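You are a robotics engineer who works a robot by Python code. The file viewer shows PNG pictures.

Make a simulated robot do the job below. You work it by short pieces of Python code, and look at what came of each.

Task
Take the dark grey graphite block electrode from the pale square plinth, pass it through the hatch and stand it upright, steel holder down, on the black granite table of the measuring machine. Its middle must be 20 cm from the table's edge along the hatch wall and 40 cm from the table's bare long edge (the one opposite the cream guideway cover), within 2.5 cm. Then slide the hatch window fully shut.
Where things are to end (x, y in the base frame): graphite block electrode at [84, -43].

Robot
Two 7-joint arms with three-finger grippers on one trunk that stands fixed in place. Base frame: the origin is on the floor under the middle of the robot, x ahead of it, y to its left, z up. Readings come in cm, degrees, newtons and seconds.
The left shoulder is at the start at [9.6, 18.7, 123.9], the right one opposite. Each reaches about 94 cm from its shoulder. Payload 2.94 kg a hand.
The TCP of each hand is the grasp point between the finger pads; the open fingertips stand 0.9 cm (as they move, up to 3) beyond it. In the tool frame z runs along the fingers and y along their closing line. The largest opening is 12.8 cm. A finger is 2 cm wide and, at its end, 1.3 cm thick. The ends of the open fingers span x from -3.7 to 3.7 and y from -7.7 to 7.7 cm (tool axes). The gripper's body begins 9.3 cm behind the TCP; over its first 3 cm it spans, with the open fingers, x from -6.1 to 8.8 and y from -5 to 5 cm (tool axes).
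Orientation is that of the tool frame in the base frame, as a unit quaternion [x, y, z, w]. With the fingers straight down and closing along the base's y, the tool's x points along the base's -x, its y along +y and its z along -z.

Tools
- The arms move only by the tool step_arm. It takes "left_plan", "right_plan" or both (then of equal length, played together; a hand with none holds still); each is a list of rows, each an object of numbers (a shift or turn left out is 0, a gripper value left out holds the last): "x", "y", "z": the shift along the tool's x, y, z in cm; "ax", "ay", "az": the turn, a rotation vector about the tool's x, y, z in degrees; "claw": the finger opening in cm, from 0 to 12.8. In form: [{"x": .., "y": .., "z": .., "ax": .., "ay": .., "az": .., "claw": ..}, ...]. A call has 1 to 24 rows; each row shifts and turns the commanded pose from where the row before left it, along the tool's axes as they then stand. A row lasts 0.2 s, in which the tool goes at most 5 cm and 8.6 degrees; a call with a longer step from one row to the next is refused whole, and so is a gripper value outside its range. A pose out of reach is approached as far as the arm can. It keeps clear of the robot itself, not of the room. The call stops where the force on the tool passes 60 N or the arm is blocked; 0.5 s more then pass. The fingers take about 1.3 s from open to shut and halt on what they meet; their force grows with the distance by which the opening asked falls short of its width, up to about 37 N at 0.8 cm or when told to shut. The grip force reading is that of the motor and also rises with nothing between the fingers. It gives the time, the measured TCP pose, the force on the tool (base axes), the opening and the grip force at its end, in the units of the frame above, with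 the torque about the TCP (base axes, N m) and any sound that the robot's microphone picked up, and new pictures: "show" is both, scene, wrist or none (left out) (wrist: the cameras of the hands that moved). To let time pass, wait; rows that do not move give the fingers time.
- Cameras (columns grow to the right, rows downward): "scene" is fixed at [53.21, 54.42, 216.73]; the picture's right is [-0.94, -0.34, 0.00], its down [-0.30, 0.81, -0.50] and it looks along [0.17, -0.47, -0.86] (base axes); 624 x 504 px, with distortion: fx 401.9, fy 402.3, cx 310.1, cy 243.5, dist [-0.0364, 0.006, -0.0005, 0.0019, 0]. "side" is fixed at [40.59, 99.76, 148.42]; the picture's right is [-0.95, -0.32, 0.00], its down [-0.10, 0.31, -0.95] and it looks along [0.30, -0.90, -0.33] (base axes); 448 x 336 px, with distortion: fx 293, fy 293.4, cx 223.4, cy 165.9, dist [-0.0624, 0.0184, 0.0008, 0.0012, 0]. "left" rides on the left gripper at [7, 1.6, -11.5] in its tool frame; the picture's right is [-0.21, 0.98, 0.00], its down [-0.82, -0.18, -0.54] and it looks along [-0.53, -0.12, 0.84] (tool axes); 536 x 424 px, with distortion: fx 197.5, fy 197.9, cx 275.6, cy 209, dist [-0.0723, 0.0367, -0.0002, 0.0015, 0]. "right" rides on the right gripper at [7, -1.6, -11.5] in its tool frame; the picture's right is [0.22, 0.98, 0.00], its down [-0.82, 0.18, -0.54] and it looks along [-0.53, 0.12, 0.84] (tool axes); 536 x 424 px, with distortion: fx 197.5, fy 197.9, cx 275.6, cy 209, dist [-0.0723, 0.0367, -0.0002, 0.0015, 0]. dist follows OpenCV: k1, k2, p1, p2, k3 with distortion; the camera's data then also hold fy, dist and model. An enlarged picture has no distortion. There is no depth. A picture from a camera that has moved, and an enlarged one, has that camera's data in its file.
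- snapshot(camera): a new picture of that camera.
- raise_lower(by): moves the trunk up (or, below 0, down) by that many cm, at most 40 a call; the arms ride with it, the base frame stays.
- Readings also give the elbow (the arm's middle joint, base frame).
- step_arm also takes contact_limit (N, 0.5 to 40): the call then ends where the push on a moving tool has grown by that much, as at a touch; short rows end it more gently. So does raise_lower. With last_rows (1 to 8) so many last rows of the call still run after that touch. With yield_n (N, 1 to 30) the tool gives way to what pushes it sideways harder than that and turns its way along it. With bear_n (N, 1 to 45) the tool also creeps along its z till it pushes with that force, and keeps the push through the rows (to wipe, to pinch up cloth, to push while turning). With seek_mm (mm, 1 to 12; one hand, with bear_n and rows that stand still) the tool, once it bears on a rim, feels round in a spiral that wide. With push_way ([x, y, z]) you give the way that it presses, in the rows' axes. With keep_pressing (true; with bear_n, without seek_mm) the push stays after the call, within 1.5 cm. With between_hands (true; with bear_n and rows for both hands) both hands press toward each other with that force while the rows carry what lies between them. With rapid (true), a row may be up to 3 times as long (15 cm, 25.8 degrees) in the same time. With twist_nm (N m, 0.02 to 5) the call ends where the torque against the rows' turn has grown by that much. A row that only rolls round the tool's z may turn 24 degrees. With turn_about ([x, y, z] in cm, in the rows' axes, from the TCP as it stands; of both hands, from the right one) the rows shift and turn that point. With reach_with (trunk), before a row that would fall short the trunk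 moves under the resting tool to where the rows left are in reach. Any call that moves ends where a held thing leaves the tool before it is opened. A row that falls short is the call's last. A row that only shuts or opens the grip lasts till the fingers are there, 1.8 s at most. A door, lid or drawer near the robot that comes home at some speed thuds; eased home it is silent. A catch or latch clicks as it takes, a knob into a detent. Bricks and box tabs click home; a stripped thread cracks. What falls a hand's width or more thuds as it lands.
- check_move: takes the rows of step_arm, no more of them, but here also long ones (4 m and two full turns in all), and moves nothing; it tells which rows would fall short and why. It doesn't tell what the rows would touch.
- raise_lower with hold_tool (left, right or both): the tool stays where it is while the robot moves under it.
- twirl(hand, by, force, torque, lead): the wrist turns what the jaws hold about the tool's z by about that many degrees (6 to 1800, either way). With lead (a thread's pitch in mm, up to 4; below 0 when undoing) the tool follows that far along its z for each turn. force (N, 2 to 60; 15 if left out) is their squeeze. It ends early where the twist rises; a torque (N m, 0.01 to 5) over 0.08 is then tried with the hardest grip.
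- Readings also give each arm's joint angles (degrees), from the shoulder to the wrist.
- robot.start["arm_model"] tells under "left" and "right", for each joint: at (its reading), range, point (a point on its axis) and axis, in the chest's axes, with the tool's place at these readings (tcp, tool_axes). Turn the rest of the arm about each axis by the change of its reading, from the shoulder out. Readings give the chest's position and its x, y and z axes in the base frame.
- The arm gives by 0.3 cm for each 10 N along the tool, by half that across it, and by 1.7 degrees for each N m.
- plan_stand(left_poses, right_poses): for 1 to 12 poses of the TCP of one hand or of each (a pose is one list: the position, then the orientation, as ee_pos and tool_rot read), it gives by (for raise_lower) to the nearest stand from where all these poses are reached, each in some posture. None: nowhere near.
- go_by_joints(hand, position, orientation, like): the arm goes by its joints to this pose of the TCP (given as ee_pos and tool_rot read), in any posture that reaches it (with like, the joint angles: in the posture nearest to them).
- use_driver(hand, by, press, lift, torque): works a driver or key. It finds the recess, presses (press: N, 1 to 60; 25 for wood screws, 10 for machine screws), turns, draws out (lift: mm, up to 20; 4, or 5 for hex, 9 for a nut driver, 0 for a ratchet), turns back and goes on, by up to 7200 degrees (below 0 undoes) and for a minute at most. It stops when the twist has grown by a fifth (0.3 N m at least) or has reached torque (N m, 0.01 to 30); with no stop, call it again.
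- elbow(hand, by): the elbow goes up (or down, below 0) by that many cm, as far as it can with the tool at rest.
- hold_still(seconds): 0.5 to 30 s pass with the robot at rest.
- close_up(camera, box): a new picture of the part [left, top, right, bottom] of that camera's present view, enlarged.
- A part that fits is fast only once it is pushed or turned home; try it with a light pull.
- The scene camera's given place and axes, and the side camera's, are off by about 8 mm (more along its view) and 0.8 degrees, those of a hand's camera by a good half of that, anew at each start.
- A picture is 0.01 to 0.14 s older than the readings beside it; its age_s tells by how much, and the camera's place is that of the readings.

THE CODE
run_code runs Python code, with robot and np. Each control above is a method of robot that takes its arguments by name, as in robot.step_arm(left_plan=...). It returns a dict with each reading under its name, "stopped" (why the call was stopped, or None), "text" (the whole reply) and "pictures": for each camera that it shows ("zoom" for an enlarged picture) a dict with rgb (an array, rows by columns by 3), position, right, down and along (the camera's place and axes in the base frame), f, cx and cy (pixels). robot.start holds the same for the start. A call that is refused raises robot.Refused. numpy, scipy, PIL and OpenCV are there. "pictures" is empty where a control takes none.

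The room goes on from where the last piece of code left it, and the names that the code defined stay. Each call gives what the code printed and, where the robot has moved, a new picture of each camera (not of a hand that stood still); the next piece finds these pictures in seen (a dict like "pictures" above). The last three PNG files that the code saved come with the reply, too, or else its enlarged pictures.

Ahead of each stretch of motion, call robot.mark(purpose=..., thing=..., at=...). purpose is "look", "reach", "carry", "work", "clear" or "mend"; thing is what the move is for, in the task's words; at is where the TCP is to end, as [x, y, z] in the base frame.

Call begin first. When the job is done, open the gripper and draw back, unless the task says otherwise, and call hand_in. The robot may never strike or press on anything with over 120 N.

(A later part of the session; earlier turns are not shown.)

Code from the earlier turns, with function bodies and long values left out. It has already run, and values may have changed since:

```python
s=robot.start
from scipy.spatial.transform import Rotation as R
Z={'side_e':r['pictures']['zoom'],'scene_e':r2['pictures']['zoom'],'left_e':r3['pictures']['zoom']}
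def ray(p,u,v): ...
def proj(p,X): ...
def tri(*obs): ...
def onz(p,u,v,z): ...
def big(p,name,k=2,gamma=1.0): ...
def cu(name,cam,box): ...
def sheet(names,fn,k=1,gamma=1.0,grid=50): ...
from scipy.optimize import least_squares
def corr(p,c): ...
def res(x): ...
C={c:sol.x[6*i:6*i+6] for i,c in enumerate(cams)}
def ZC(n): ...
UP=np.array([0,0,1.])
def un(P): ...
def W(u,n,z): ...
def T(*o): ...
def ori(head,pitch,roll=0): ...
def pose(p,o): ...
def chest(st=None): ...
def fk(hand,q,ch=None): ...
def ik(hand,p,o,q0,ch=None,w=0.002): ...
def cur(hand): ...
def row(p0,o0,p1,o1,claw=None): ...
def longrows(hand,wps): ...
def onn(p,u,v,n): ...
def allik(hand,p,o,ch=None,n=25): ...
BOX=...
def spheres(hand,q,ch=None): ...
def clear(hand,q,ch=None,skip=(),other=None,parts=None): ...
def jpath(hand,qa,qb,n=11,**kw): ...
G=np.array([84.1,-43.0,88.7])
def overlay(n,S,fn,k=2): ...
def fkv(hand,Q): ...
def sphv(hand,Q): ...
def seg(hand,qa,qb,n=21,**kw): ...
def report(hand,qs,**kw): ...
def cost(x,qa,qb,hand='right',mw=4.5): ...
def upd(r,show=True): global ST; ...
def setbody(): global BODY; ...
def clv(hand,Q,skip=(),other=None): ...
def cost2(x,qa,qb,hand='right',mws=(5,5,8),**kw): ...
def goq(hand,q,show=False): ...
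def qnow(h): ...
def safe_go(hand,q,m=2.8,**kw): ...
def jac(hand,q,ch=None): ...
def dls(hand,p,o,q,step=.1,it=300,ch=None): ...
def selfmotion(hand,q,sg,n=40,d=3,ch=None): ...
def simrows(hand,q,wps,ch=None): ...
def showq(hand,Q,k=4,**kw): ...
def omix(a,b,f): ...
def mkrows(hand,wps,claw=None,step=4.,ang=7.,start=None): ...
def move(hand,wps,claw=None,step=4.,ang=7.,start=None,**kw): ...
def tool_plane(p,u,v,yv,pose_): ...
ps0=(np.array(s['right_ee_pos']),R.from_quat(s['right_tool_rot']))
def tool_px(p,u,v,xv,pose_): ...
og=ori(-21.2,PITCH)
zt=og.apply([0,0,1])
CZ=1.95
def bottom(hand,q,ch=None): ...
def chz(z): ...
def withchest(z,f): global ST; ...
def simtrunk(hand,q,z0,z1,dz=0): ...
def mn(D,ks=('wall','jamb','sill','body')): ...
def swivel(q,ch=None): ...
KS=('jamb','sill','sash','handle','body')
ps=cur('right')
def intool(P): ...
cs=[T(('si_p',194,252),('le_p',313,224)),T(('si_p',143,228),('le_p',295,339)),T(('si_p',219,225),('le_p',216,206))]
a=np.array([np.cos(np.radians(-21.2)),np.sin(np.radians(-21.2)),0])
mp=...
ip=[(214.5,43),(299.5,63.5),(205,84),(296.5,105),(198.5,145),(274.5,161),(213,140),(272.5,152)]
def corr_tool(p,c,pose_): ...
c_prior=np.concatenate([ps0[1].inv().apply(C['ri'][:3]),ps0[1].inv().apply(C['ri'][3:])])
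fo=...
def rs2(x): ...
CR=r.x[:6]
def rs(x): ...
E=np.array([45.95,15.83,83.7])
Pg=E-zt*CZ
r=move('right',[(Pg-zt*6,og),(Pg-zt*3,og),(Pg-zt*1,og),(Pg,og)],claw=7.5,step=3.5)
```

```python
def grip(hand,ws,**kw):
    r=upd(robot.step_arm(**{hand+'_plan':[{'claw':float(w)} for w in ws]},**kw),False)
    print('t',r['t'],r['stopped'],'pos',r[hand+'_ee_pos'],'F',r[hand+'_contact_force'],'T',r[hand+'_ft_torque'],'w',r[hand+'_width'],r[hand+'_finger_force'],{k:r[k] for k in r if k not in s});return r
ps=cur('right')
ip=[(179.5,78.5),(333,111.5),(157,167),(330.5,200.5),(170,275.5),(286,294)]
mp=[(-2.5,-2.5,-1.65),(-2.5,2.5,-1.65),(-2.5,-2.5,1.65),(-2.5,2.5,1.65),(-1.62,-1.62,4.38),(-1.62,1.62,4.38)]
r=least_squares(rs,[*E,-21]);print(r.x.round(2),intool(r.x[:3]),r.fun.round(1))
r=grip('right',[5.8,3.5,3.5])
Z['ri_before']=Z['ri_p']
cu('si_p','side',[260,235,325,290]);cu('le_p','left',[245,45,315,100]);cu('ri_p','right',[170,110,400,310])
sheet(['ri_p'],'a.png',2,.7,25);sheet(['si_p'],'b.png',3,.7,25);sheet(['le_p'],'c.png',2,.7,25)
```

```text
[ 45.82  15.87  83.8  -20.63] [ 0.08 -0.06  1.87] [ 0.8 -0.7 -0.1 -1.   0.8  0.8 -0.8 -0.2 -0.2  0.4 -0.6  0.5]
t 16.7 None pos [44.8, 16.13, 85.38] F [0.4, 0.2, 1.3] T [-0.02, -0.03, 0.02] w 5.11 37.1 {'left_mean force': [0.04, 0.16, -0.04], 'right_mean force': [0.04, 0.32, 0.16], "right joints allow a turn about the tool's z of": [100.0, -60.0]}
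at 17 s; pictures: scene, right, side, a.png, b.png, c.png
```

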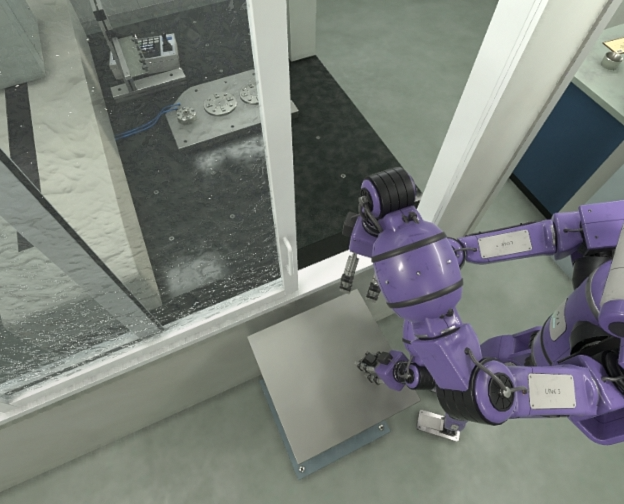

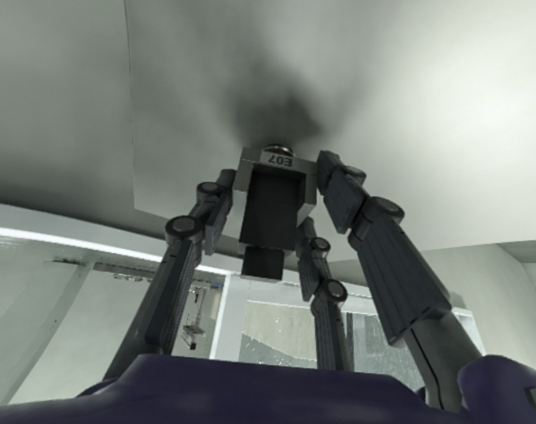

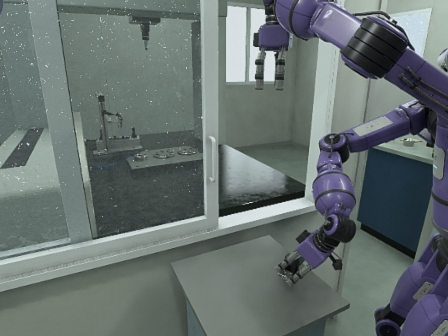

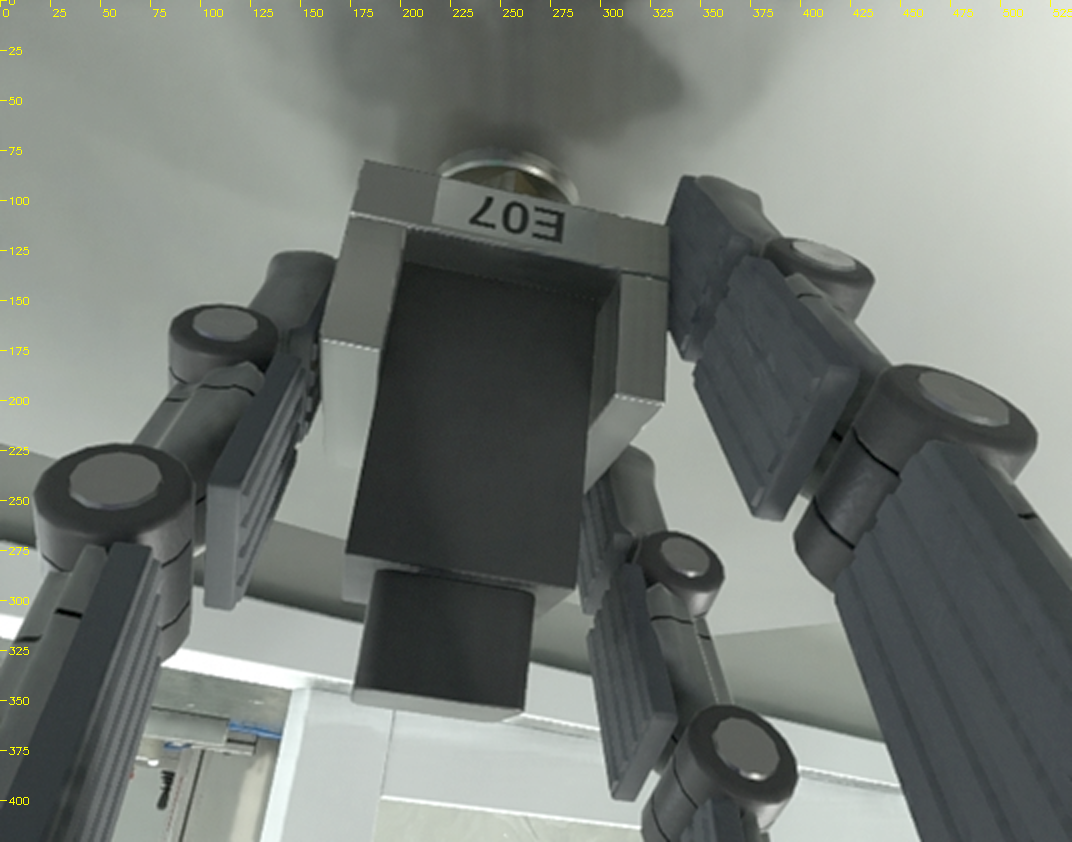

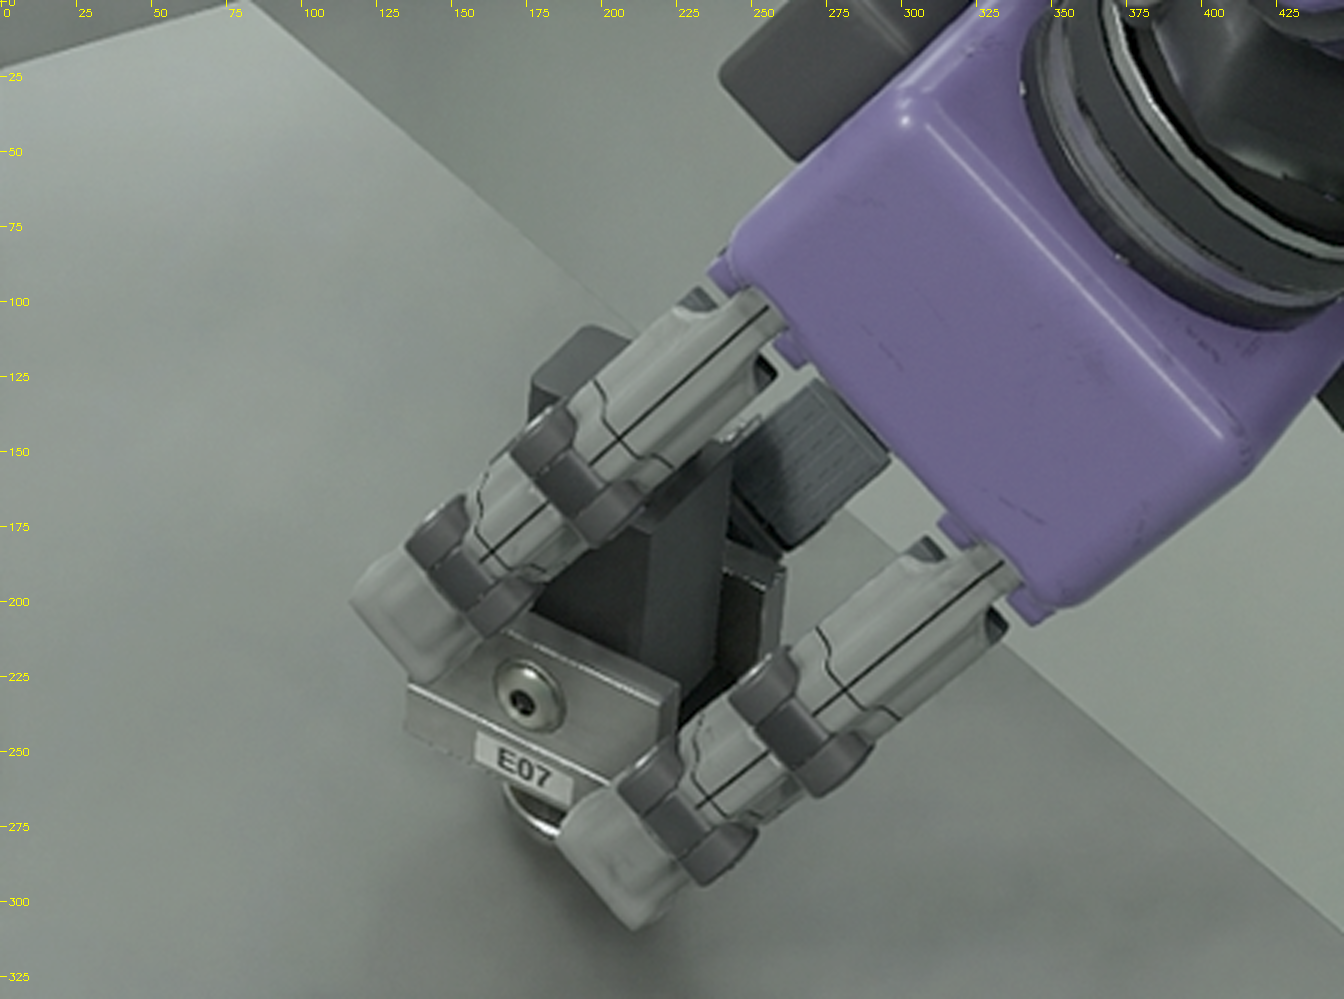

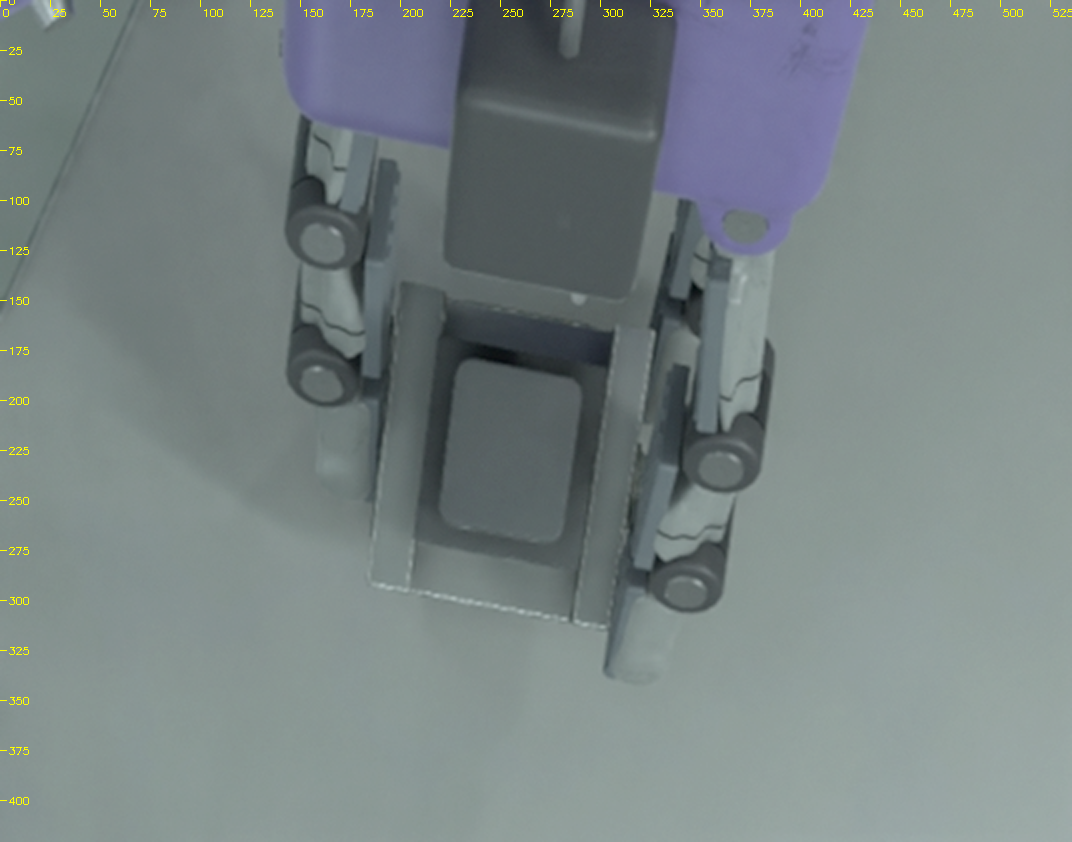

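```python
Z['ri_grip']=Z['ri_p'];pg,oG=cur('right');Eoff=oG.inv().apply(np.array([45.88,15.85,83.7])-pg);print(Eoff)
def oh(h):return R.from_euler('z',h+21.2,degrees=True)*oG
P1=np.array([57,12.5,96.5]);wp=[(pg+UP*1.5,oG),(pg+UP*5,oG),(P1,oh(6))]
Q=simrows('right',qnow('right'),wp);Bq=np.array(bottom('right',Q[-1]));print(mn(clv('right',Q)[0]),Bq[-1].round(),mn(clv('right',Bq)[0]),fk('right',Q[-1])[2][3],fk('right',Bq[-1])[2][3])
BOX.pop('elec')
robot.mark(purpose='carry',thing='graphite block electrode',at=[83.5,-42.1,90.4])
r=move('right',wp,step=3.5)
cu('ri_p','right',[170,110,400,310]);sheet(['ri_grip','ri_p'],'a.png',1,.7,50)
```

```text
[-0.01580221  0.12929796  2.0125189 ]
{'wall': 10.1, 'jamb': 9.3, 'sill': 16.9, 'body': 13.4} [ 38. -13. -22.  88. -15. -89.  27.] {'wall': 7.9, 'jamb': 6.9, 'sill': 16.9, 'body': 4.1} [ 39.69826741 -19.15713568 130.68198787] [ 19.29439505  -7.64800963 103.41896548]
t 18.6 rows 7 stopped None pos [57.07, 12.55, 96.52] q [89.8, 22.7, -94.0, 89.5, 46.9, -66.9, 94.8] F [-0.6, 0.2, -5.6] T [0.02, 0.05, 0.0] w 5.11 37.2 elbow [ 14.02  41.64 129.5 ] chest [-1.01, -0.02, 133.77]
{"right joints allow a turn about the tool's z of": [150.0, -20.0]}
at 19 s; pictures: scene, right, side, a.png
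```

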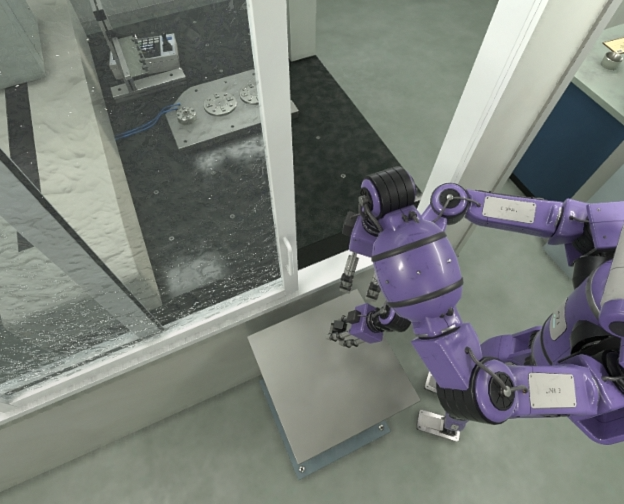

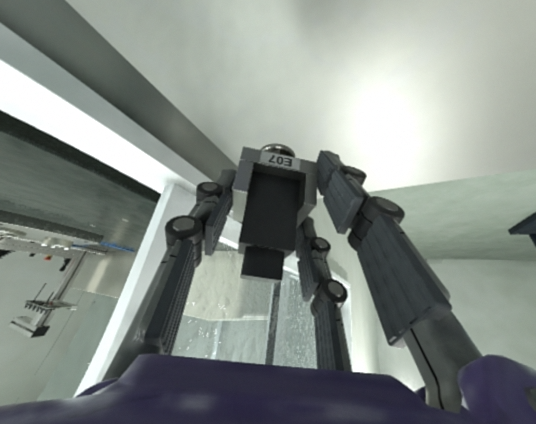

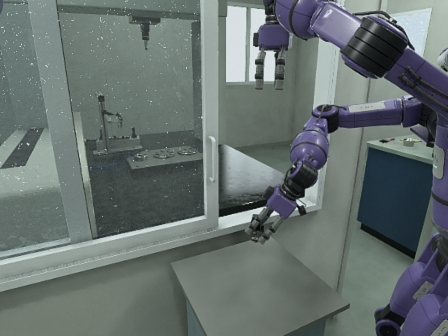

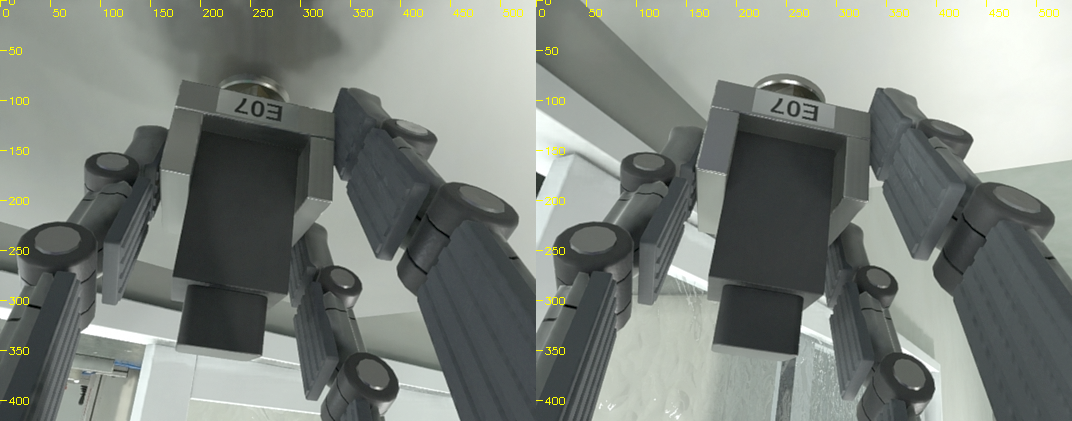

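```python
r=upd(robot.elbow(hand='right',by=-27));setbody()
print(swivel(qnow('right')))
```

```text
t: 20.7
left_ee_pos: [54.8, 13.35, 143.56]
left_tool_rot: [0.0, 1.0, -0.001, 0.0]
left_contact_force: [-0.4, -0.6, 0.8]
left_ft_torque: [-0.03, 0.01, 0.02]
left_width: 12.79
left_finger_force: 0.0
left_joint angles: [117.2, 55.3, -67.0, 71.7, 109.1, -115.2, 48.3]
left_elbow: [32.62, 33.64, 152.36]
right_ee_pos: [57.19, 12.38, 96.36]
right_tool_rot: [-0.051, 0.958, 0.013, 0.283]
right_contact_force: [-1.0, 0.4, -5.5]
right_ft_torque: [-0.02, 0.05, 0.03]
right_width: 5.11
right_finger_force: 36.9
right_joint angles: [40.6, -8.7, -26.9, 88.1, -10.1, -90.3, 32.7]
right_elbow: [21.07, -10.09, 103.85]
trunk travel left (down, up): [-54.0, 0.7]
chest position: [-0.85, 0.13, 133.61]
chest axes: [[0.9885, 0.0, -0.1512], [0.0, 1.0, 0.0], [0.1512, 0.0, 0.9885]]
-9
at 21 s; pictures: scene, side
```

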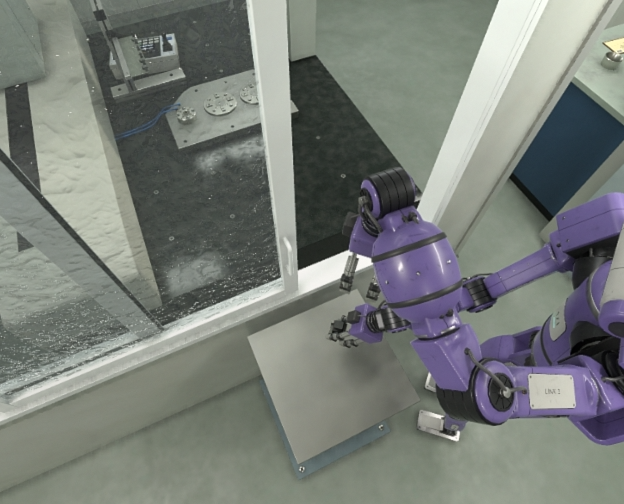

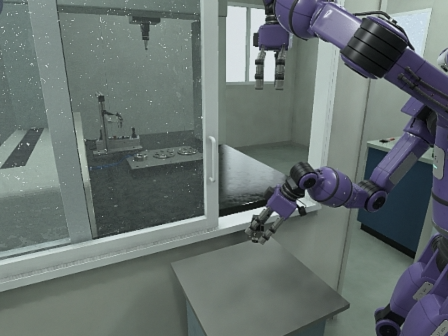

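```python
qd=qnow('right')
def sphv(hand,Q):
    t,Rt,p=fkv(hand,Q);P=[];rr=[];y=WID[hand]/2+1.2
    for f in np.linspace(.45,.85,4):P.append(p[:,1]+(p[:,3]-p[:,1])*f);rr.append(5.5)
    P.append(p[:,3]);rr.append(6.2)
    for f,r_ in zip(np.linspace(.15,1,8),[5,5,5.8,6.6,6.5,5.5,4.5,5]):P.append(p[:,3]+(p[:,5]-p[:,3])*f);rr.append(r_)
    for c,r_ in [([0,0,-17],4.5),([0,0,-12],6.8),([7,-1.6 if hand=='right' else 1.6,-12],2.5),([2.6,y,-4.5],1.6),([-2.6,y,-4.5],1.6),([0,-y,-4.5],1.6),([2.6,y-.5,1.8],1.3),([-2.6,y-.5,1.8],1.3),([0,-y+.5,1.8],1.3)]:P.append(t+Rt@np.array(c));rr.append(r_)
    return np.stack(P,1),np.array(rr),t,Rt
WID={'left':12.8,'right':5.1}
qv=simrows('right',qd,[(W(38,52,97),oh(-25))])[-1];print(qv.round(),swivel(qv))
for Pm,hm in((W(37,69,97),-45),(W(38,67,97),-55)):
    om=oh(hm);qm=simrows('right',qv,[(Pm,om)])[-1];print('mid',Pm.round(),qm.round(),swivel(qm))
    manm=selfmotion('right',qm,-1,50,5)[::-1]+[qm]+selfmotion('right',qm,1,40,5)
    for q in manm[::5]:
        out=[]
        for st in(qd,qv):
            D,dev,sink,plen,rot,t,Rt=seg('right',st,q);tilt=np.degrees(np.arccos(np.clip((Rt@(Rt[0].T@UP))[:,2],-1,1))).max()
            out.append(('dev %.0f sink %.0f tilt %.0f'%(dev,sink,tilt),{k:float(v.min().round(1)) for k,v in D.items() if v.min()<7 and k not in('wall','body')}))
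        o=oh(-45);Pp=G-o.apply(Eoff);q3=simtrunk('right',q,133.6,120)
        Q4=simrows('right',q3,[(Pp+UP*4,o),(Pp,o)],ch=chz(120))
        print(swivel(q),q.round(),out,'|',q3[[1,5]].round(),Q4[-1][3].round(),withchest(120,lambda:mn(clv('right',Q4)[0],('jamb','body'))))
```

```text
[ 41.   1. -10.  89. -15. -95.  42.] -9
mid [ 75. -23.  97.] [ 59.   9.   1.  54. -16. -83.  54.] -11
-160 [ 105.   26. -145.   54.  106.  -41.   98.] [('dev 17 sink 16 tilt 20', {'sill': -2.3, 'plinth': -3.3, 'table': 6.7}), ('dev 29 sink 13 tilt 17', {'sill': -1.2, 'sash': 6.4, 'plinth': -0.1, 'table': 6.9})] | [ 45. -48.] 51.0 {'jamb': -1.9, 'body': 6.9}
-144 [ 100.   31. -129.   55.   91.  -49.   99.] [('dev 12 sink 12 tilt 14', {'jamb': 4.8, 'sill': -1.8, 'sash': 6.0, 'plinth': 0.0}), ('dev 23 sink 9 tilt 11', {'jamb': 4.8, 'sill': -0.4, 'sash': 5.1, 'plinth': 3.6})] | [ 53. -59.] 51.0 {'jamb': -3.8, 'body': 10.2}
-126 [  94.   35. -112.   55.   76.  -57.   98.] [('dev 10 sink 9 tilt 10', {'jamb': 1.9, 'sill': -0.4, 'sash': 4.5, 'plinth': 2.9}), ('dev 18 sink 6 tilt 6', {'jamb': 1.9, 'sill': 1.1, 'sash': 3.1, 'plinth': 6.6})] | [ 59. -72.] 52.0 {'jamb': -6.4, 'body': 13.9}
-109 [ 86.  37. -94.  55.  63. -65.  95.] [('dev 8 sink 7 tilt 7', {'jamb': -0.2, 'sill': 0.6, 'sash': 3.6, 'plinth': 5.0}), ('dev 13 sink 4 tilt 4', {'jamb': -0.2, 'sill': 2.8, 'sash': 1.8, 'handle': 6.3})] | [ 60. -83.] 52.0 {'jamb': -8.1, 'body': 17.0}
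-92 [ 78.  36. -76.  55.  50. -72.  90.] [('dev 7 sink 6 tilt 6', {'jamb': -0.9, 'sill': 1.2, 'sash': 3.1, 'plinth': 6.3}), ('dev 9 sink 3 tilt 2', {'jamb': -0.9, 'sill': 4.1, 'sash': 2.1, 'handle': 6.8})] | [ 58. -93.] 52.0 {'jamb': -8.3, 'body': 19.6}
-75 [ 71.  33. -58.  55.  37. -78.  84.] [('dev 6 sink 5 tilt 5', {'jamb': -0.2, 'sill': 1.7, 'sash': 3.2}), ('dev 6 sink 2 tilt 2', {'jamb': -0.2, 'sill': 4.8, 'sash': 4.5})] | [  52. -101.] 51.0 {'jamb': -8.3, 'body': 21.6}
-58 [ 66.  28. -41.  54.  23. -82.  76.] [('dev 5 sink 4 tilt 4', {'jamb': 1.7, 'sill': 2.2, 'sash': 3.5}), ('dev 4 sink 2 tilt 1', {'jamb': 1.7, 'sill': 5.2, 'sash': 6.9})] | [  43. -108.] 51.0 {'jamb': -6.9, 'body': 20.6}
-40 [ 62.  21. -25.  54.   8. -84.  68.] [('dev 4 sink 4 tilt 4', {'jamb': 4.6, 'sill': 2.8, 'sash': 3.7}), ('dev 3 sink 1 tilt 1', {'jamb': 4.6, 'sill': 5.4})] | [  33. -111.] 51.0 {'jamb': -4.4, 'body': 19.4}
-22 [ 59.  14.  -8.  54.  -7. -84.  59.] [('dev 3 sink 2 tilt 3', {'sill': 3.8, 'sash': 3.5}), ('dev 1 sink 1 tilt 1', {'sill': 5.8})] | [  22. -112.] 51.0 {'jamb': -1.5, 'body': 17.9}
-4 [ 59.   6.   8.  54. -22. -82.  51.] [('dev 3 sink 1 tilt 3', {'sill': 5.3, 'sash': 3.1}), ('dev 0 sink 0 tilt 1', {'sill': 6.6})] | [  12. -109.] 51.0 {'jamb': 1.8, 'body': 16.3}
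14 [ 62.  -2.  25.  54. -37. -78.  44.] [('dev 3 sink 0 tilt 3', {'sash': 2.4, 'handle': 6.7}), ('dev 1 sink 0 tilt 2', {})] | [   1. -103.] 51.0 {'jamb': 5.3, 'body': 14.5}
32 [ 66.  -8.  42.  54. -50. -72.  37.] [('dev 5 sink 0 tilt 6', {'sash': 1.6, 'handle': 5.3}), ('dev 3 sink 0 tilt 4', {})] | [ -8. -95.] 51.0 {'jamb': 8.6, 'body': 12.9}
49 [ 72. -13.  60.  55. -63. -65.  33.] [('dev 7 sink 0 tilt 9', {'sash': 0.9, 'handle': 4.5}), ('dev 6 sink 0 tilt 7', {})] | [-16. -85.] 51.0 {'jamb': 11.0, 'body': 11.3}
65 [ 80. -16.  79.  55. -76. -58.  29.] [('dev 10 sink 0 tilt 12', {'sash': 0.4, 'handle': 3.8}), ('dev 9 sink 0 tilt 10', {})] | [-20. -75.] 52.0 {'jamb': 12.6, 'body': 9.7}
80 [ 87. -16.  97.  55. -89. -51.  28.] [('dev 12 sink 0 tilt 15', {'sash': 0.4, 'handle': 3.0}), ('dev 14 sink 0 tilt 13', {})] | [-22. -64.] 52.0 {'jamb': 13.5, 'body': 9.0}
95 [  95.  -14.  115.   55. -103.  -43.   29.] [('dev 15 sink 0 tilt 19', {'sash': 1.1, 'handle': 2.6}), ('dev 19 sink 0 tilt 16', {})] | [-19. -52.] 51.0 {'jamb': 13.6, 'body': 7.2}
110 [ 101.  -10.  131.   55. -119.  -36.   33.] [('dev 20 sink 0 tilt 21', {'sash': 0.5, 'handle': 3.1}), ('dev 25 sink 0 tilt 18', {})] | [-12. -38.] 51.0 {'jamb': 12.8, 'body': 3.9}
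mid [ 74. -21.  97.] [ 63.   6.   2.  48. -21. -86.  66.] -9
-162 [ 104.   20. -146.   48.  114.  -49.  102.] [('dev 19 sink 17 tilt 24', {'sill': -3.0, 'plinth': -4.6}), ('dev 30 sink 14 tilt 22', {'sill': -2.0, 'sash': 6.6, 'plinth': -1.6})] | [ 39. -53.] 51.0 {'jamb': -1.8, 'body': 5.9}
-146 [ 100.   25. -130.   48.   97.  -55.  105.] [('dev 14 sink 14 tilt 18', {'sill': -0.9, 'sash': 6.5, 'plinth': -1.4}), ('dev 24 sink 11 tilt 15', {'sill': -1.4, 'sash': 6.2, 'plinth': 1.9})] | [ 47. -63.] 51.0 {'jamb': -3.4, 'body': 8.7}
-128 [  95.   29. -114.   48.   82.  -63.  105.] [('dev 11 sink 11 tilt 13', {'jamb': 5.6, 'sill': -0.7, 'sash': 5.7, 'plinth': 1.5}), ('dev 19 sink 8 tilt 10', {'jamb': 5.6, 'sill': 0.2, 'sash': 4.3, 'plinth': 4.9})] | [ 53. -77.] 52.0 {'jamb': -5.7, 'body': 12.5}
-111 [ 88.  31. -96.  49.  67. -70. 102.] [('dev 9 sink 8 tilt 10', {'jamb': 3.7, 'sill': -0.1, 'sash': 4.2, 'plinth': 3.7}), ('dev 14 sink 5 tilt 7', {'jamb': 3.7, 'sill': 1.6, 'sash': 3.1, 'handle': 6.6})] | [ 55. -88.] 52.0 {'jamb': -7.3, 'body': 15.7}
-94 [ 81.  30. -79.  49.  53. -77.  98.] [('dev 7 sink 7 tilt 8', {'jamb': 2.8, 'sill': 1.1, 'sash': 3.5, 'plinth': 5.4}), ('dev 10 sink 4 tilt 4', {'jamb': 2.8, 'sill': 3.0, 'sash': 2.5, 'handle': 6.3})] | [ 53. -98.] 52.0 {'jamb': -8.1, 'body': 18.4}
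-76 [ 75.  28. -61.  48.  38. -82.  93.] [('dev 6 sink 6 tilt 6', {'jamb': 3.0, 'sill': 1.6, 'sash': 3.3, 'plinth': 6.5}), ('dev 7 sink 3 tilt 3', {'jamb': 3.0, 'sill': 4.0, 'sash': 3.9})] | [  48. -107.] 51.0 {'jamb': -7.9, 'body': 20.7}
-59 [ 70.  24. -44.  48.  23. -86.  86.] [('dev 5 sink 5 tilt 5', {'jamb': 4.4, 'sill': 2.1, 'sash': 3.3}), ('dev 5 sink 2 tilt 2', {'jamb': 4.4, 'sill': 4.6, 'sash': 6.0})] | [  40. -113.] 51.0 {'jamb': -6.7, 'body': 20.2}
-41 [ 66.  18. -28.  48.   7. -88.  79.] [('dev 5 sink 4 tilt 4', {'jamb': 6.8, 'sill': 2.8, 'sash': 3.4, 'handle': 7.0}), ('dev 3 sink 2 tilt 2', {'jamb': 6.8, 'sill': 5.1})] | [  35. -115.] 51.0 {'jamb': -5.5, 'body': 19.6}
-23 [ 64.  11. -11.  48.  -9. -88.  72.] [('dev 4 sink 3 tilt 3', {'sill': 3.7, 'sash': 3.3, 'handle': 6.9}), ('dev 2 sink 1 tilt 1', {'sill': 5.6})] | [  17. -115.] 51.0 {'jamb': -0.8, 'body': 17.0}
-5 [ 63.   4.   5.  48. -25. -86.  64.] [('dev 3 sink 1 tilt 2', {'sill': 5.1, 'sash': 3.0, 'handle': 6.7}), ('dev 0 sink 0 tilt 1', {'sill': 6.4})] | [  10. -113.] 51.0 {'jamb': 1.3, 'body': 16.0}
12 [ 65.  -2.  22.  48. -40. -82.  58.] [('dev 3 sink 0 tilt 3', {'sill': 6.8, 'sash': 2.5, 'handle': 6.6}), ('dev 1 sink 0 tilt 2', {'sill': 6.9})] | [   0. -106.] 51.0 {'jamb': 4.8, 'body': 14.3}
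30 [ 68.  -8.  39.  48. -55. -76.  53.] [('dev 4 sink 0 tilt 5', {'sash': 1.9, 'handle': 5.5}), ('dev 3 sink 0 tilt 4', {})] | [ -9. -98.] 51.0 {'jamb': 8.2, 'body': 12.7}
47 [ 74. -13.  57.  48. -69. -70.  49.] [('dev 6 sink 0 tilt 8', {'sash': 1.5, 'handle': 4.7}), ('dev 6 sink 0 tilt 6', {})] | [-17. -88.] 51.0 {'jamb': 10.8, 'body': 10.9}
63 [ 80. -15.  76.  49. -83. -63.  47.] [('dev 8 sink 0 tilt 11', {'sash': 1.1, 'handle': 4.6}), ('dev 10 sink 0 tilt 9', {})] | [-22. -78.] 52.0 {'jamb': 12.6, 'body': 9.3}
78 [ 87. -16.  94.  49. -97. -56.  47.] [('dev 10 sink 0 tilt 14', {'sash': 0.8, 'handle': 4.1}), ('dev 14 sink 0 tilt 12', {})] | [-23. -66.] 52.0 {'jamb': 13.5, 'body': 8.6}
94 [  94.  -14.  112.   48. -112.  -50.   49.] [('dev 14 sink 0 tilt 17', {'sash': 1.8, 'handle': 3.7}), ('dev 19 sink 0 tilt 14', {})] | [-21. -55.] 51.0 {'jamb': 13.6, 'body': 6.9}
108 [  99.  -11.  128.   48. -128.  -44.   54.] [('dev 19 sink 0 tilt 19', {'sash': 1.2, 'handle': 4.0}), ('dev 25 sink 0 tilt 17', {})] | [-15. -44.] 51.0 {'jamb': 12.5, 'body': 4.2}
at 21 s; pictures: none, as the robot has not moved
```

```python
wp=[(W(38,52,97),oh(-25))];print(mn(clv('right',simrows('right',qd,wp))[0],KS))
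robot.mark(purpose='carry',thing='graphite block electrode',at=[83.4,-42.3,90.4])
r=move('right',wp,step=4)
if r['stopped'] is None:
    qm=simrows('right',qnow('right'),[(W(37.5,67.5,97),oh(-52))])[-1]
    qm=min(selfmotion('right',qm,1,50,2.5),key=lambda q:abs(swivel(q)-42))
    safe_go('right',qm,3.);print(qnow('right'),swivel(qnow('right')))
```

```text
{'jamb': 17.2, 'sill': 7.0, 'sash': 9.2, 'handle': 12.4, 'body': 5.7}
t 22.5 rows 6 stopped None pos [63.44, -9.78, 97.08] q [40.6, 0.5, -9.5, 89.8, -15.7, -94.9, 41.6] F [0.5, -0.1, -5.0] T [0.02, 0.06, 0.02] w 5.11 36.7 elbow [  4.68  27.86 103.71] chest [-0.87, 0.18, 133.61]
{"right joints allow a turn about the tool's z of": [90.0, -280.0]}
[ 71. -12.  53.  51. -63. -71.  45.] [ 74.2 -21.2  97. ] dev 4.5 sink 0.0 len 23 rot 43 tilt 5 {'sill': (7.3, 0), 'sash': (9.1, 40), 'table': (8.4, 40), 'body': (8.9, 0)}
t 24.9 stopped None err [-0.4  0.7 -2.2 -1.   1.3 -0.7  1.3] pos [74.42, -21.24, 96.96] F [0.8, -0.2, -5.7] chest [-0.87, 0.12, 133.62] elbow [ 17.76  28.43 116.56]
[ 70.4 -11.3  50.4  50.4 -61.9 -71.3  46.1] 40
at 25 s; pictures: scene, right, side
```

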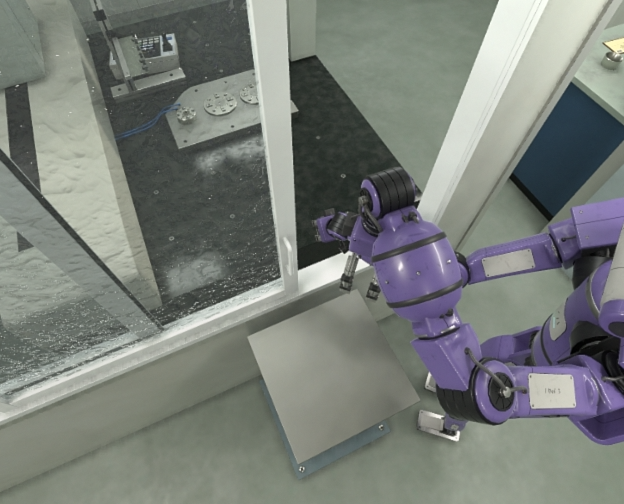

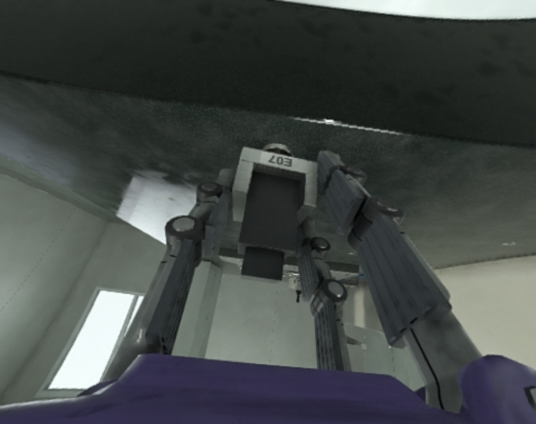

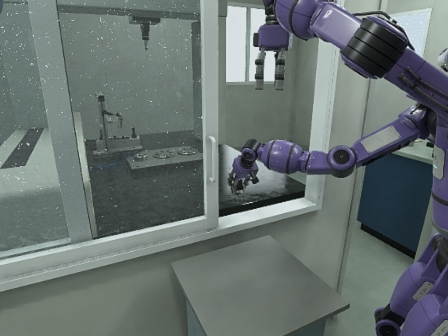

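```python
r=upd(robot.raise_lower(by=-12,hold_tool='right'));setbody()
print(swivel(qnow('right')),clv('right',qnow('right'))[0])
oP=oh(-45);G=W(29.1,89.9,88.7);Pp=G-oP.apply(Eoff);print(G,Pp)
wp=[(Pp+UP*3.5-W(-1,3,0),oP),(Pp+UP*1.2,oP)]
showq('right',simrows('right',qnow('right'),wp+[(Pp-UP*.6,oP)]))
print(robot.check_move(right_plan=longrows('right',wp+[(Pp-UP*.6,oP)]))['text'])
```

```text
t: 26.6
left_ee_pos: [58.42, 13.43, 129.31]
left_tool_rot: [-0.002, 0.997, 0.0, -0.071]
left_contact_force: [0.4, -0.8, 0.0]
left_ft_torque: [0.0, 0.0, 0.0]
left_width: 12.79
left_finger_force: 0.1
left_joint angles: [120.9, 58.1, -66.6, 75.9, 110.3, -115.3, 51.3]
left_elbow: [38.62, 34.96, 140.7]
left hand out of reach, approached as far as the arm can: row 1 (row 1: the arm would meet the robot's body; short by 5.8 cm and 0.0 degrees)
right_ee_pos: [74.34, -21.16, 97.06]
right_tool_rot: [0.422, 0.861, -0.124, 0.257]
right_contact_force: [1.0, -0.4, -5.5]
right_ft_torque: [0.06, 0.07, 0.01]
right_width: 5.11
right_finger_force: 37.2
right_joint angles: [79.7, -15.0, 47.5, 73.1, -60.2, -81.8, 33.8]
right_elbow: [34.48, -3.59, 108.25]
trunk travel left (down, up): [-47.7, 7.0]
chest position: [3.29, 0.04, 127.32]
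chest axes: [[0.9352, 0.0001, -0.3541], [0.0, 1.0, 0.0002], [0.3541, -0.0002, 0.9352]]
the left hand was carried 3.6 cm aside
40 {'wall': array([23.80793809]), 'jamb': array([23.25291252]), 'sill': array([8.61565713]), 'sash': array([9.03500551]), 'plinth': array([21.99165713]), 'table': array([8.50403643]), 'handle': array([12.71652922]), 'arm': array([12.48669635]), 'body': array([11.59906111])}
[ 84.14570696 -42.9920923   88.7       ] [ 83.2705432  -42.30007467  90.38      ]
[ 80. -15.  48.  73. -60. -82.  34.] [ 74. -21.  97.] elb [ 22.  27. 108.] {'sill': 8.6, 'table': 8.5}
[ 80.  -7.  51.  67. -55. -78.  29.] [ 77. -28.  96.] elb [ 20.  32. 108.] {'table': 6.7}
[ 81.   3.  53.  56. -50. -72.  25.] [ 80. -34.  95.] elb [ 18.  38. 110.] {'table': 5.6}
[ 84.  15.  55.  37. -47. -63.  27.] [ 83. -41.  93.] elb [ 14.  44. 113.] {'wall': 8.5, 'jamb': 7.7, 'table': 3.5}
[ 86.  22.  54.  20. -49. -56.  34.] [ 83. -42.  90.] elb [ 12.  47. 116.] {'wall': 5.0, 'jamb': 4.3, 'table': 0.6}
every row is in reach
at 27 s; pictures: scene, left, side
```

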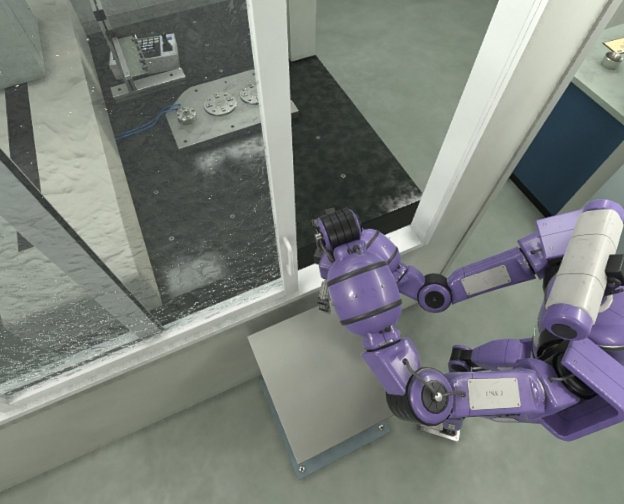

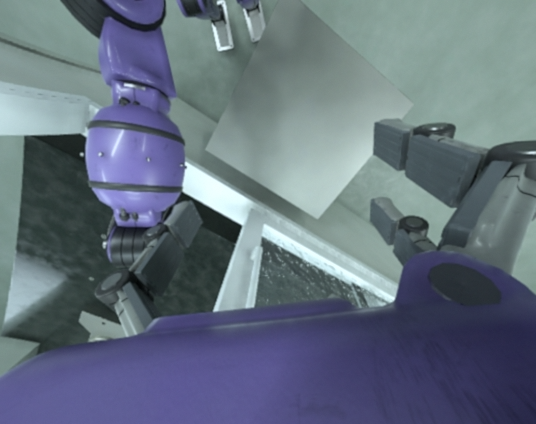

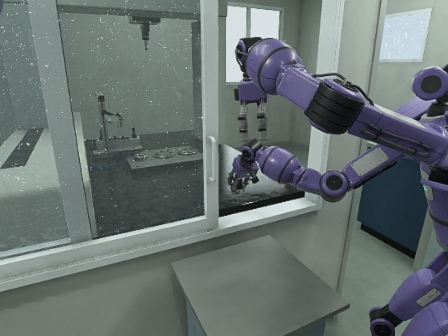

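```python
for hp in(-15,-22,-30,-38,-45):
    oP=oh(hp);Pp=G-oP.apply(Eoff)
    wp=[(Pp+UP*3.5-W(-1,3,0),oP),(Pp+UP*1.2,oP),(Pp-UP*.3,oP)]
    Q=simrows('right',qnow('right'),wp);print(hp,Q[-1].round(),swivel(Q[-1]),mn(clv('right',Q)[0],KS))
```

```text
-15 [ 79.  20.  57.  38. -23. -60. -15.] 33 {'jamb': 3.7, 'sill': 8.6, 'sash': 9.0, 'handle': 12.7, 'body': 11.6}
-22 [ 80.  19.  57.  38. -29. -59.  -6.] 33 {'jamb': 4.6, 'sill': 8.6, 'sash': 9.0, 'handle': 12.7, 'body': 11.6}
-30 [ 81.  18.  56.  36. -35. -58.   6.] 33 {'jamb': 5.2, 'sill': 8.6, 'sash': 9.0, 'handle': 12.7, 'body': 11.6}
-38 [ 83.  19.  56.  31. -43. -57.  19.] 33 {'jamb': 5.2, 'sill': 8.6, 'sash': 9.0, 'handle': 12.7, 'body': 11.6}
-45 [ 86.  22.  54.  22. -49. -56.  33.] 33 {'jamb': 4.5, 'sill': 8.6, 'sash': 9.0, 'handle': 12.7, 'body': 11.6}
at 27 s; pictures: none, as the robot has not moved
```

```python
oP=oh(-30);Pp=G-oP.apply(Eoff)
robot.mark(purpose='carry',thing='graphite block electrode',at=[float(v) for v in Pp.round(1)])
r=move('right',[(Pp+UP*4-W(-1,3,0),oP),(Pp+UP*1.8,oP)],step=3.5)
print(Pp,np.degrees((cur('right')[1]*oP.inv()).as_rotvec()),clv('right',qnow('right'))[0]['jamb'])
def around(name,cam,P,h):
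    uv=proj(ZC(name[:2]+'_0'),P)[0];return cu(name,cam,[int(uv[0]-h),int(uv[1]-h*.78),int(uv[0]+h),int(uv[1]+h*.78)])
around('si_t','side',G+UP*2,30);around('sc_t','scene',G+UP*2,45);cu('ri_p','right',[170,110,400,310])
sheet(['ri_grip','ri_p'],'a.png',1,.7,50);sheet(['si_t'],'b.png',2,.7,25);sheet(['sc_t'],'c.png',2,.7,25)
```

```text
t 28.6 rows 8 stopped None pos [82.97, -42.64, 92.07] q [81.3, 17.6, 54.7, 39.6, -33.9, -61.9, 5.0] F [-0.5, -0.1, -4.7] T [0.06, 0.08, 0.03] w 5.11 36.8 elbow [ 12.24  45.33 112.08] chest [3.32, -0.01, 127.31]
{"right joints allow a turn about the tool's z of": [170.0, -200.0]}
[ 83.12125634 -42.55016365  90.38      ] [0.0632801  0.35792483 0.18505873] [5.54032549]
at 29 s; pictures: scene, right, side, a.png, b.png, c.png
```

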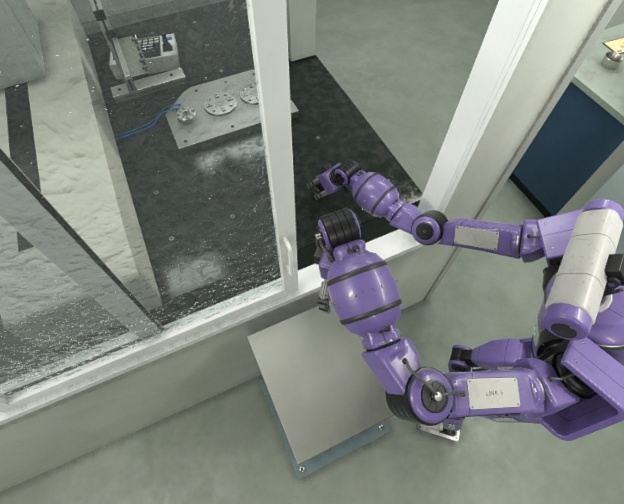

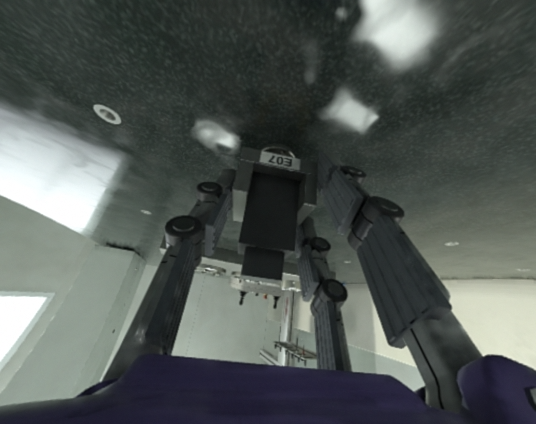

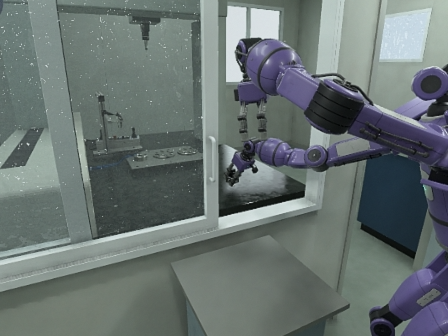

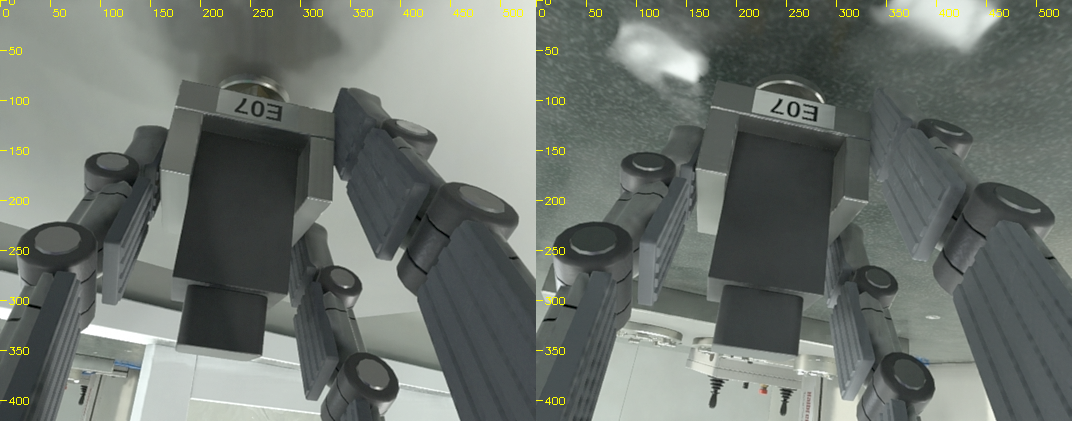

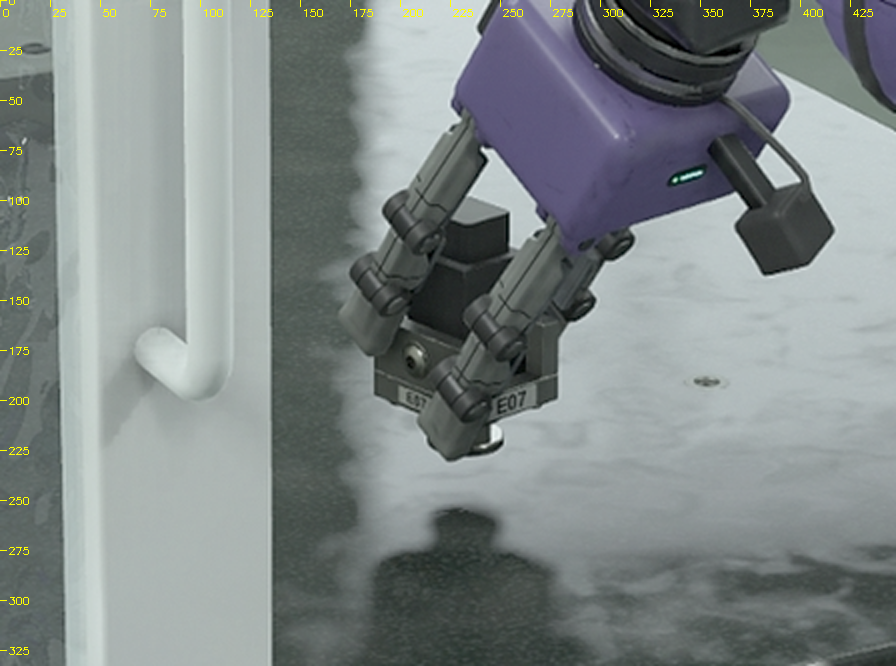

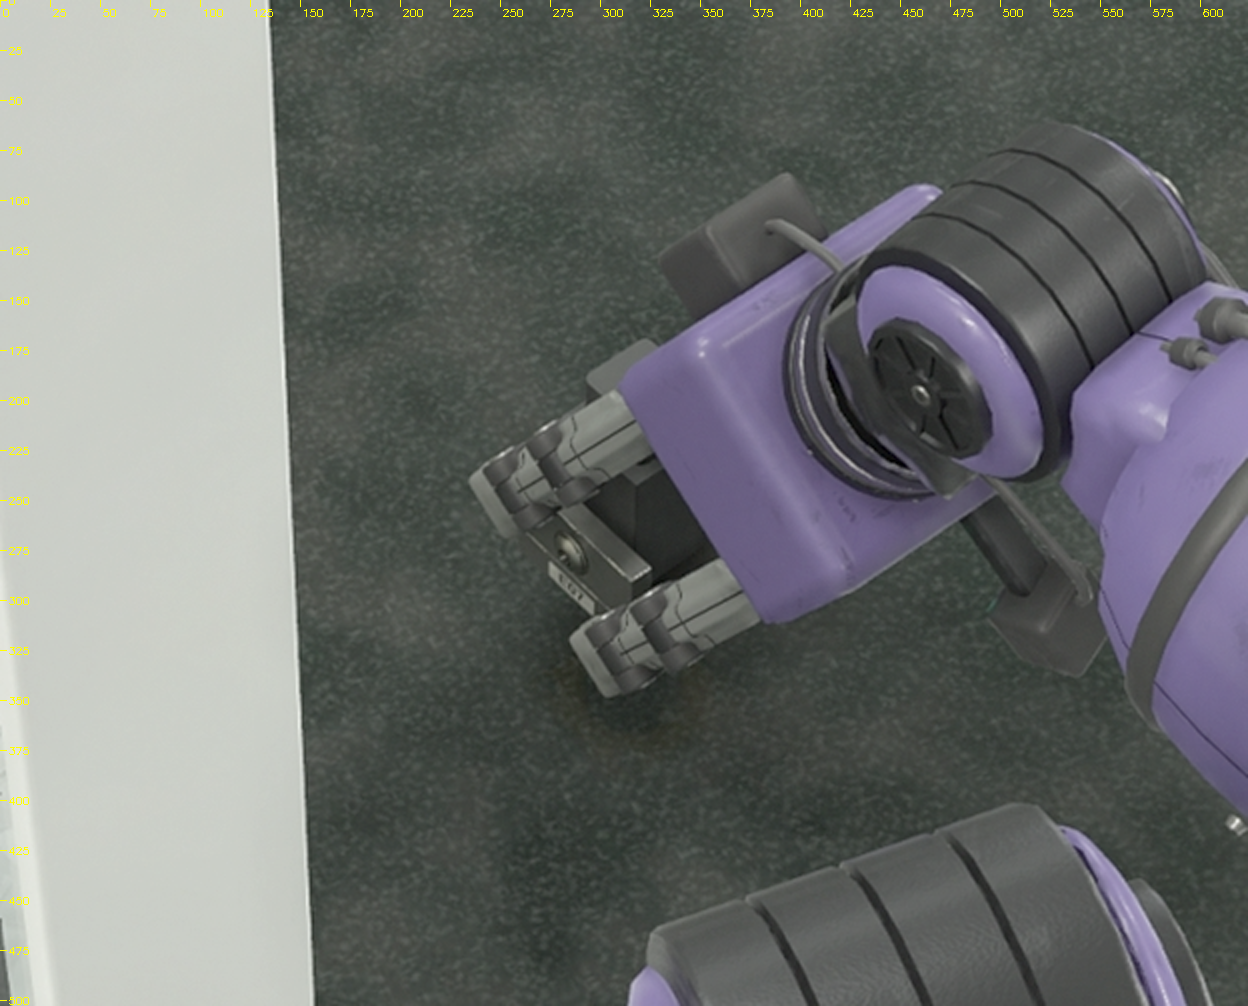

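```python
P,e=T(('si_t',206,180),('sc_t',284,277));print('centre from screw',un(P-2.75*np.array([.5,.866,0])),e)
p,o=cur('right')
r=move('right',[(np.array([*Pp[:2],Pp[2]+.9]),oP),(np.array([*Pp[:2],Pp[2]+.4]),oP)]+[(Pp+UP*d,oP) for d in(.25,.1,-.05,-.2,-.35,-.5,-.65)],contact_limit=5)
print(r['text'])
around('si_t','side',G,22);sheet(['si_t'],'b.png',2,.7,25)
```

```text
centre from screw [28.85 89.75 90.79] [0.01, 0.01]
t 30.7 rows 9 stopped stopped in row 7 (right hand): the force on the tool changed by as much as was asked; the commanded pose now lies on the row's line, as far along as the tool got pos [83.26, -42.41, 90.48] q [81.2, 18.5, 54.3, 35.6, -34.2, -58.8, 7.0] F [-0.6, 0.3, -4.0] T [0.01, 0.0, 0.01] w 5.11 36.7 elbow [ 11.97  45.45 112.29] chest [3.27, 0.04, 127.31]
{"right joints allow a turn about the tool's z of": [170.0, -200.0], 'stopped in row 7 (right hand)': "the force on the tool changed by as much as was asked; the commanded pose now lies on the row's line, as far along as the tool got"}
t: 30.7
left_ee_pos: [58.41, 13.42, 129.14]
left_tool_rot: [-0.002, 0.997, 0.0, -0.071]
left_contact_force: [0.1, 0.7, 0.3]
left_ft_torque: [-0.02, 0.06, 0.03]
left_width: 12.79
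left_finger_force: 0.0
left_joint angles: [120.9, 58.1, -66.6, 75.9, 110.3, -115.3, 51.3]
left_elbow: [38.74, 34.9, 140.71]
right_ee_pos: [83.26, -42.41, 90.48]
right_tool_rot: [0.249, 0.926, -0.074, 0.273]
right_contact_force: [-0.6, 0.3, -4.0]
right_ft_torque: [0.01, 0.0, 0.01]
right_width: 5.11
right_finger_force: 36.7
right_joint angles: [81.2, 18.5, 54.3, 35.6, -34.2, -58.8, 7.0]
right_elbow: [40.6, -23.67, 112.29]
right joints allow a turn about the tool's z of: [170.0, -200.0]
trunk travel left (down, up): [-47.8, 6.9]
chest position: [3.27, 0.04, 127.31]
chest axes: [[0.9352, 0.0001, -0.3542], [0.0, 1.0, 0.0002], [0.3542, -0.0002, 0.9352]]
stopped in row 7 (right hand): the force on the tool changed by as much as was asked; the commanded pose now lies on the row's line, as far along as the tool got
at 31 s; pictures: scene, right, side, b.png
```

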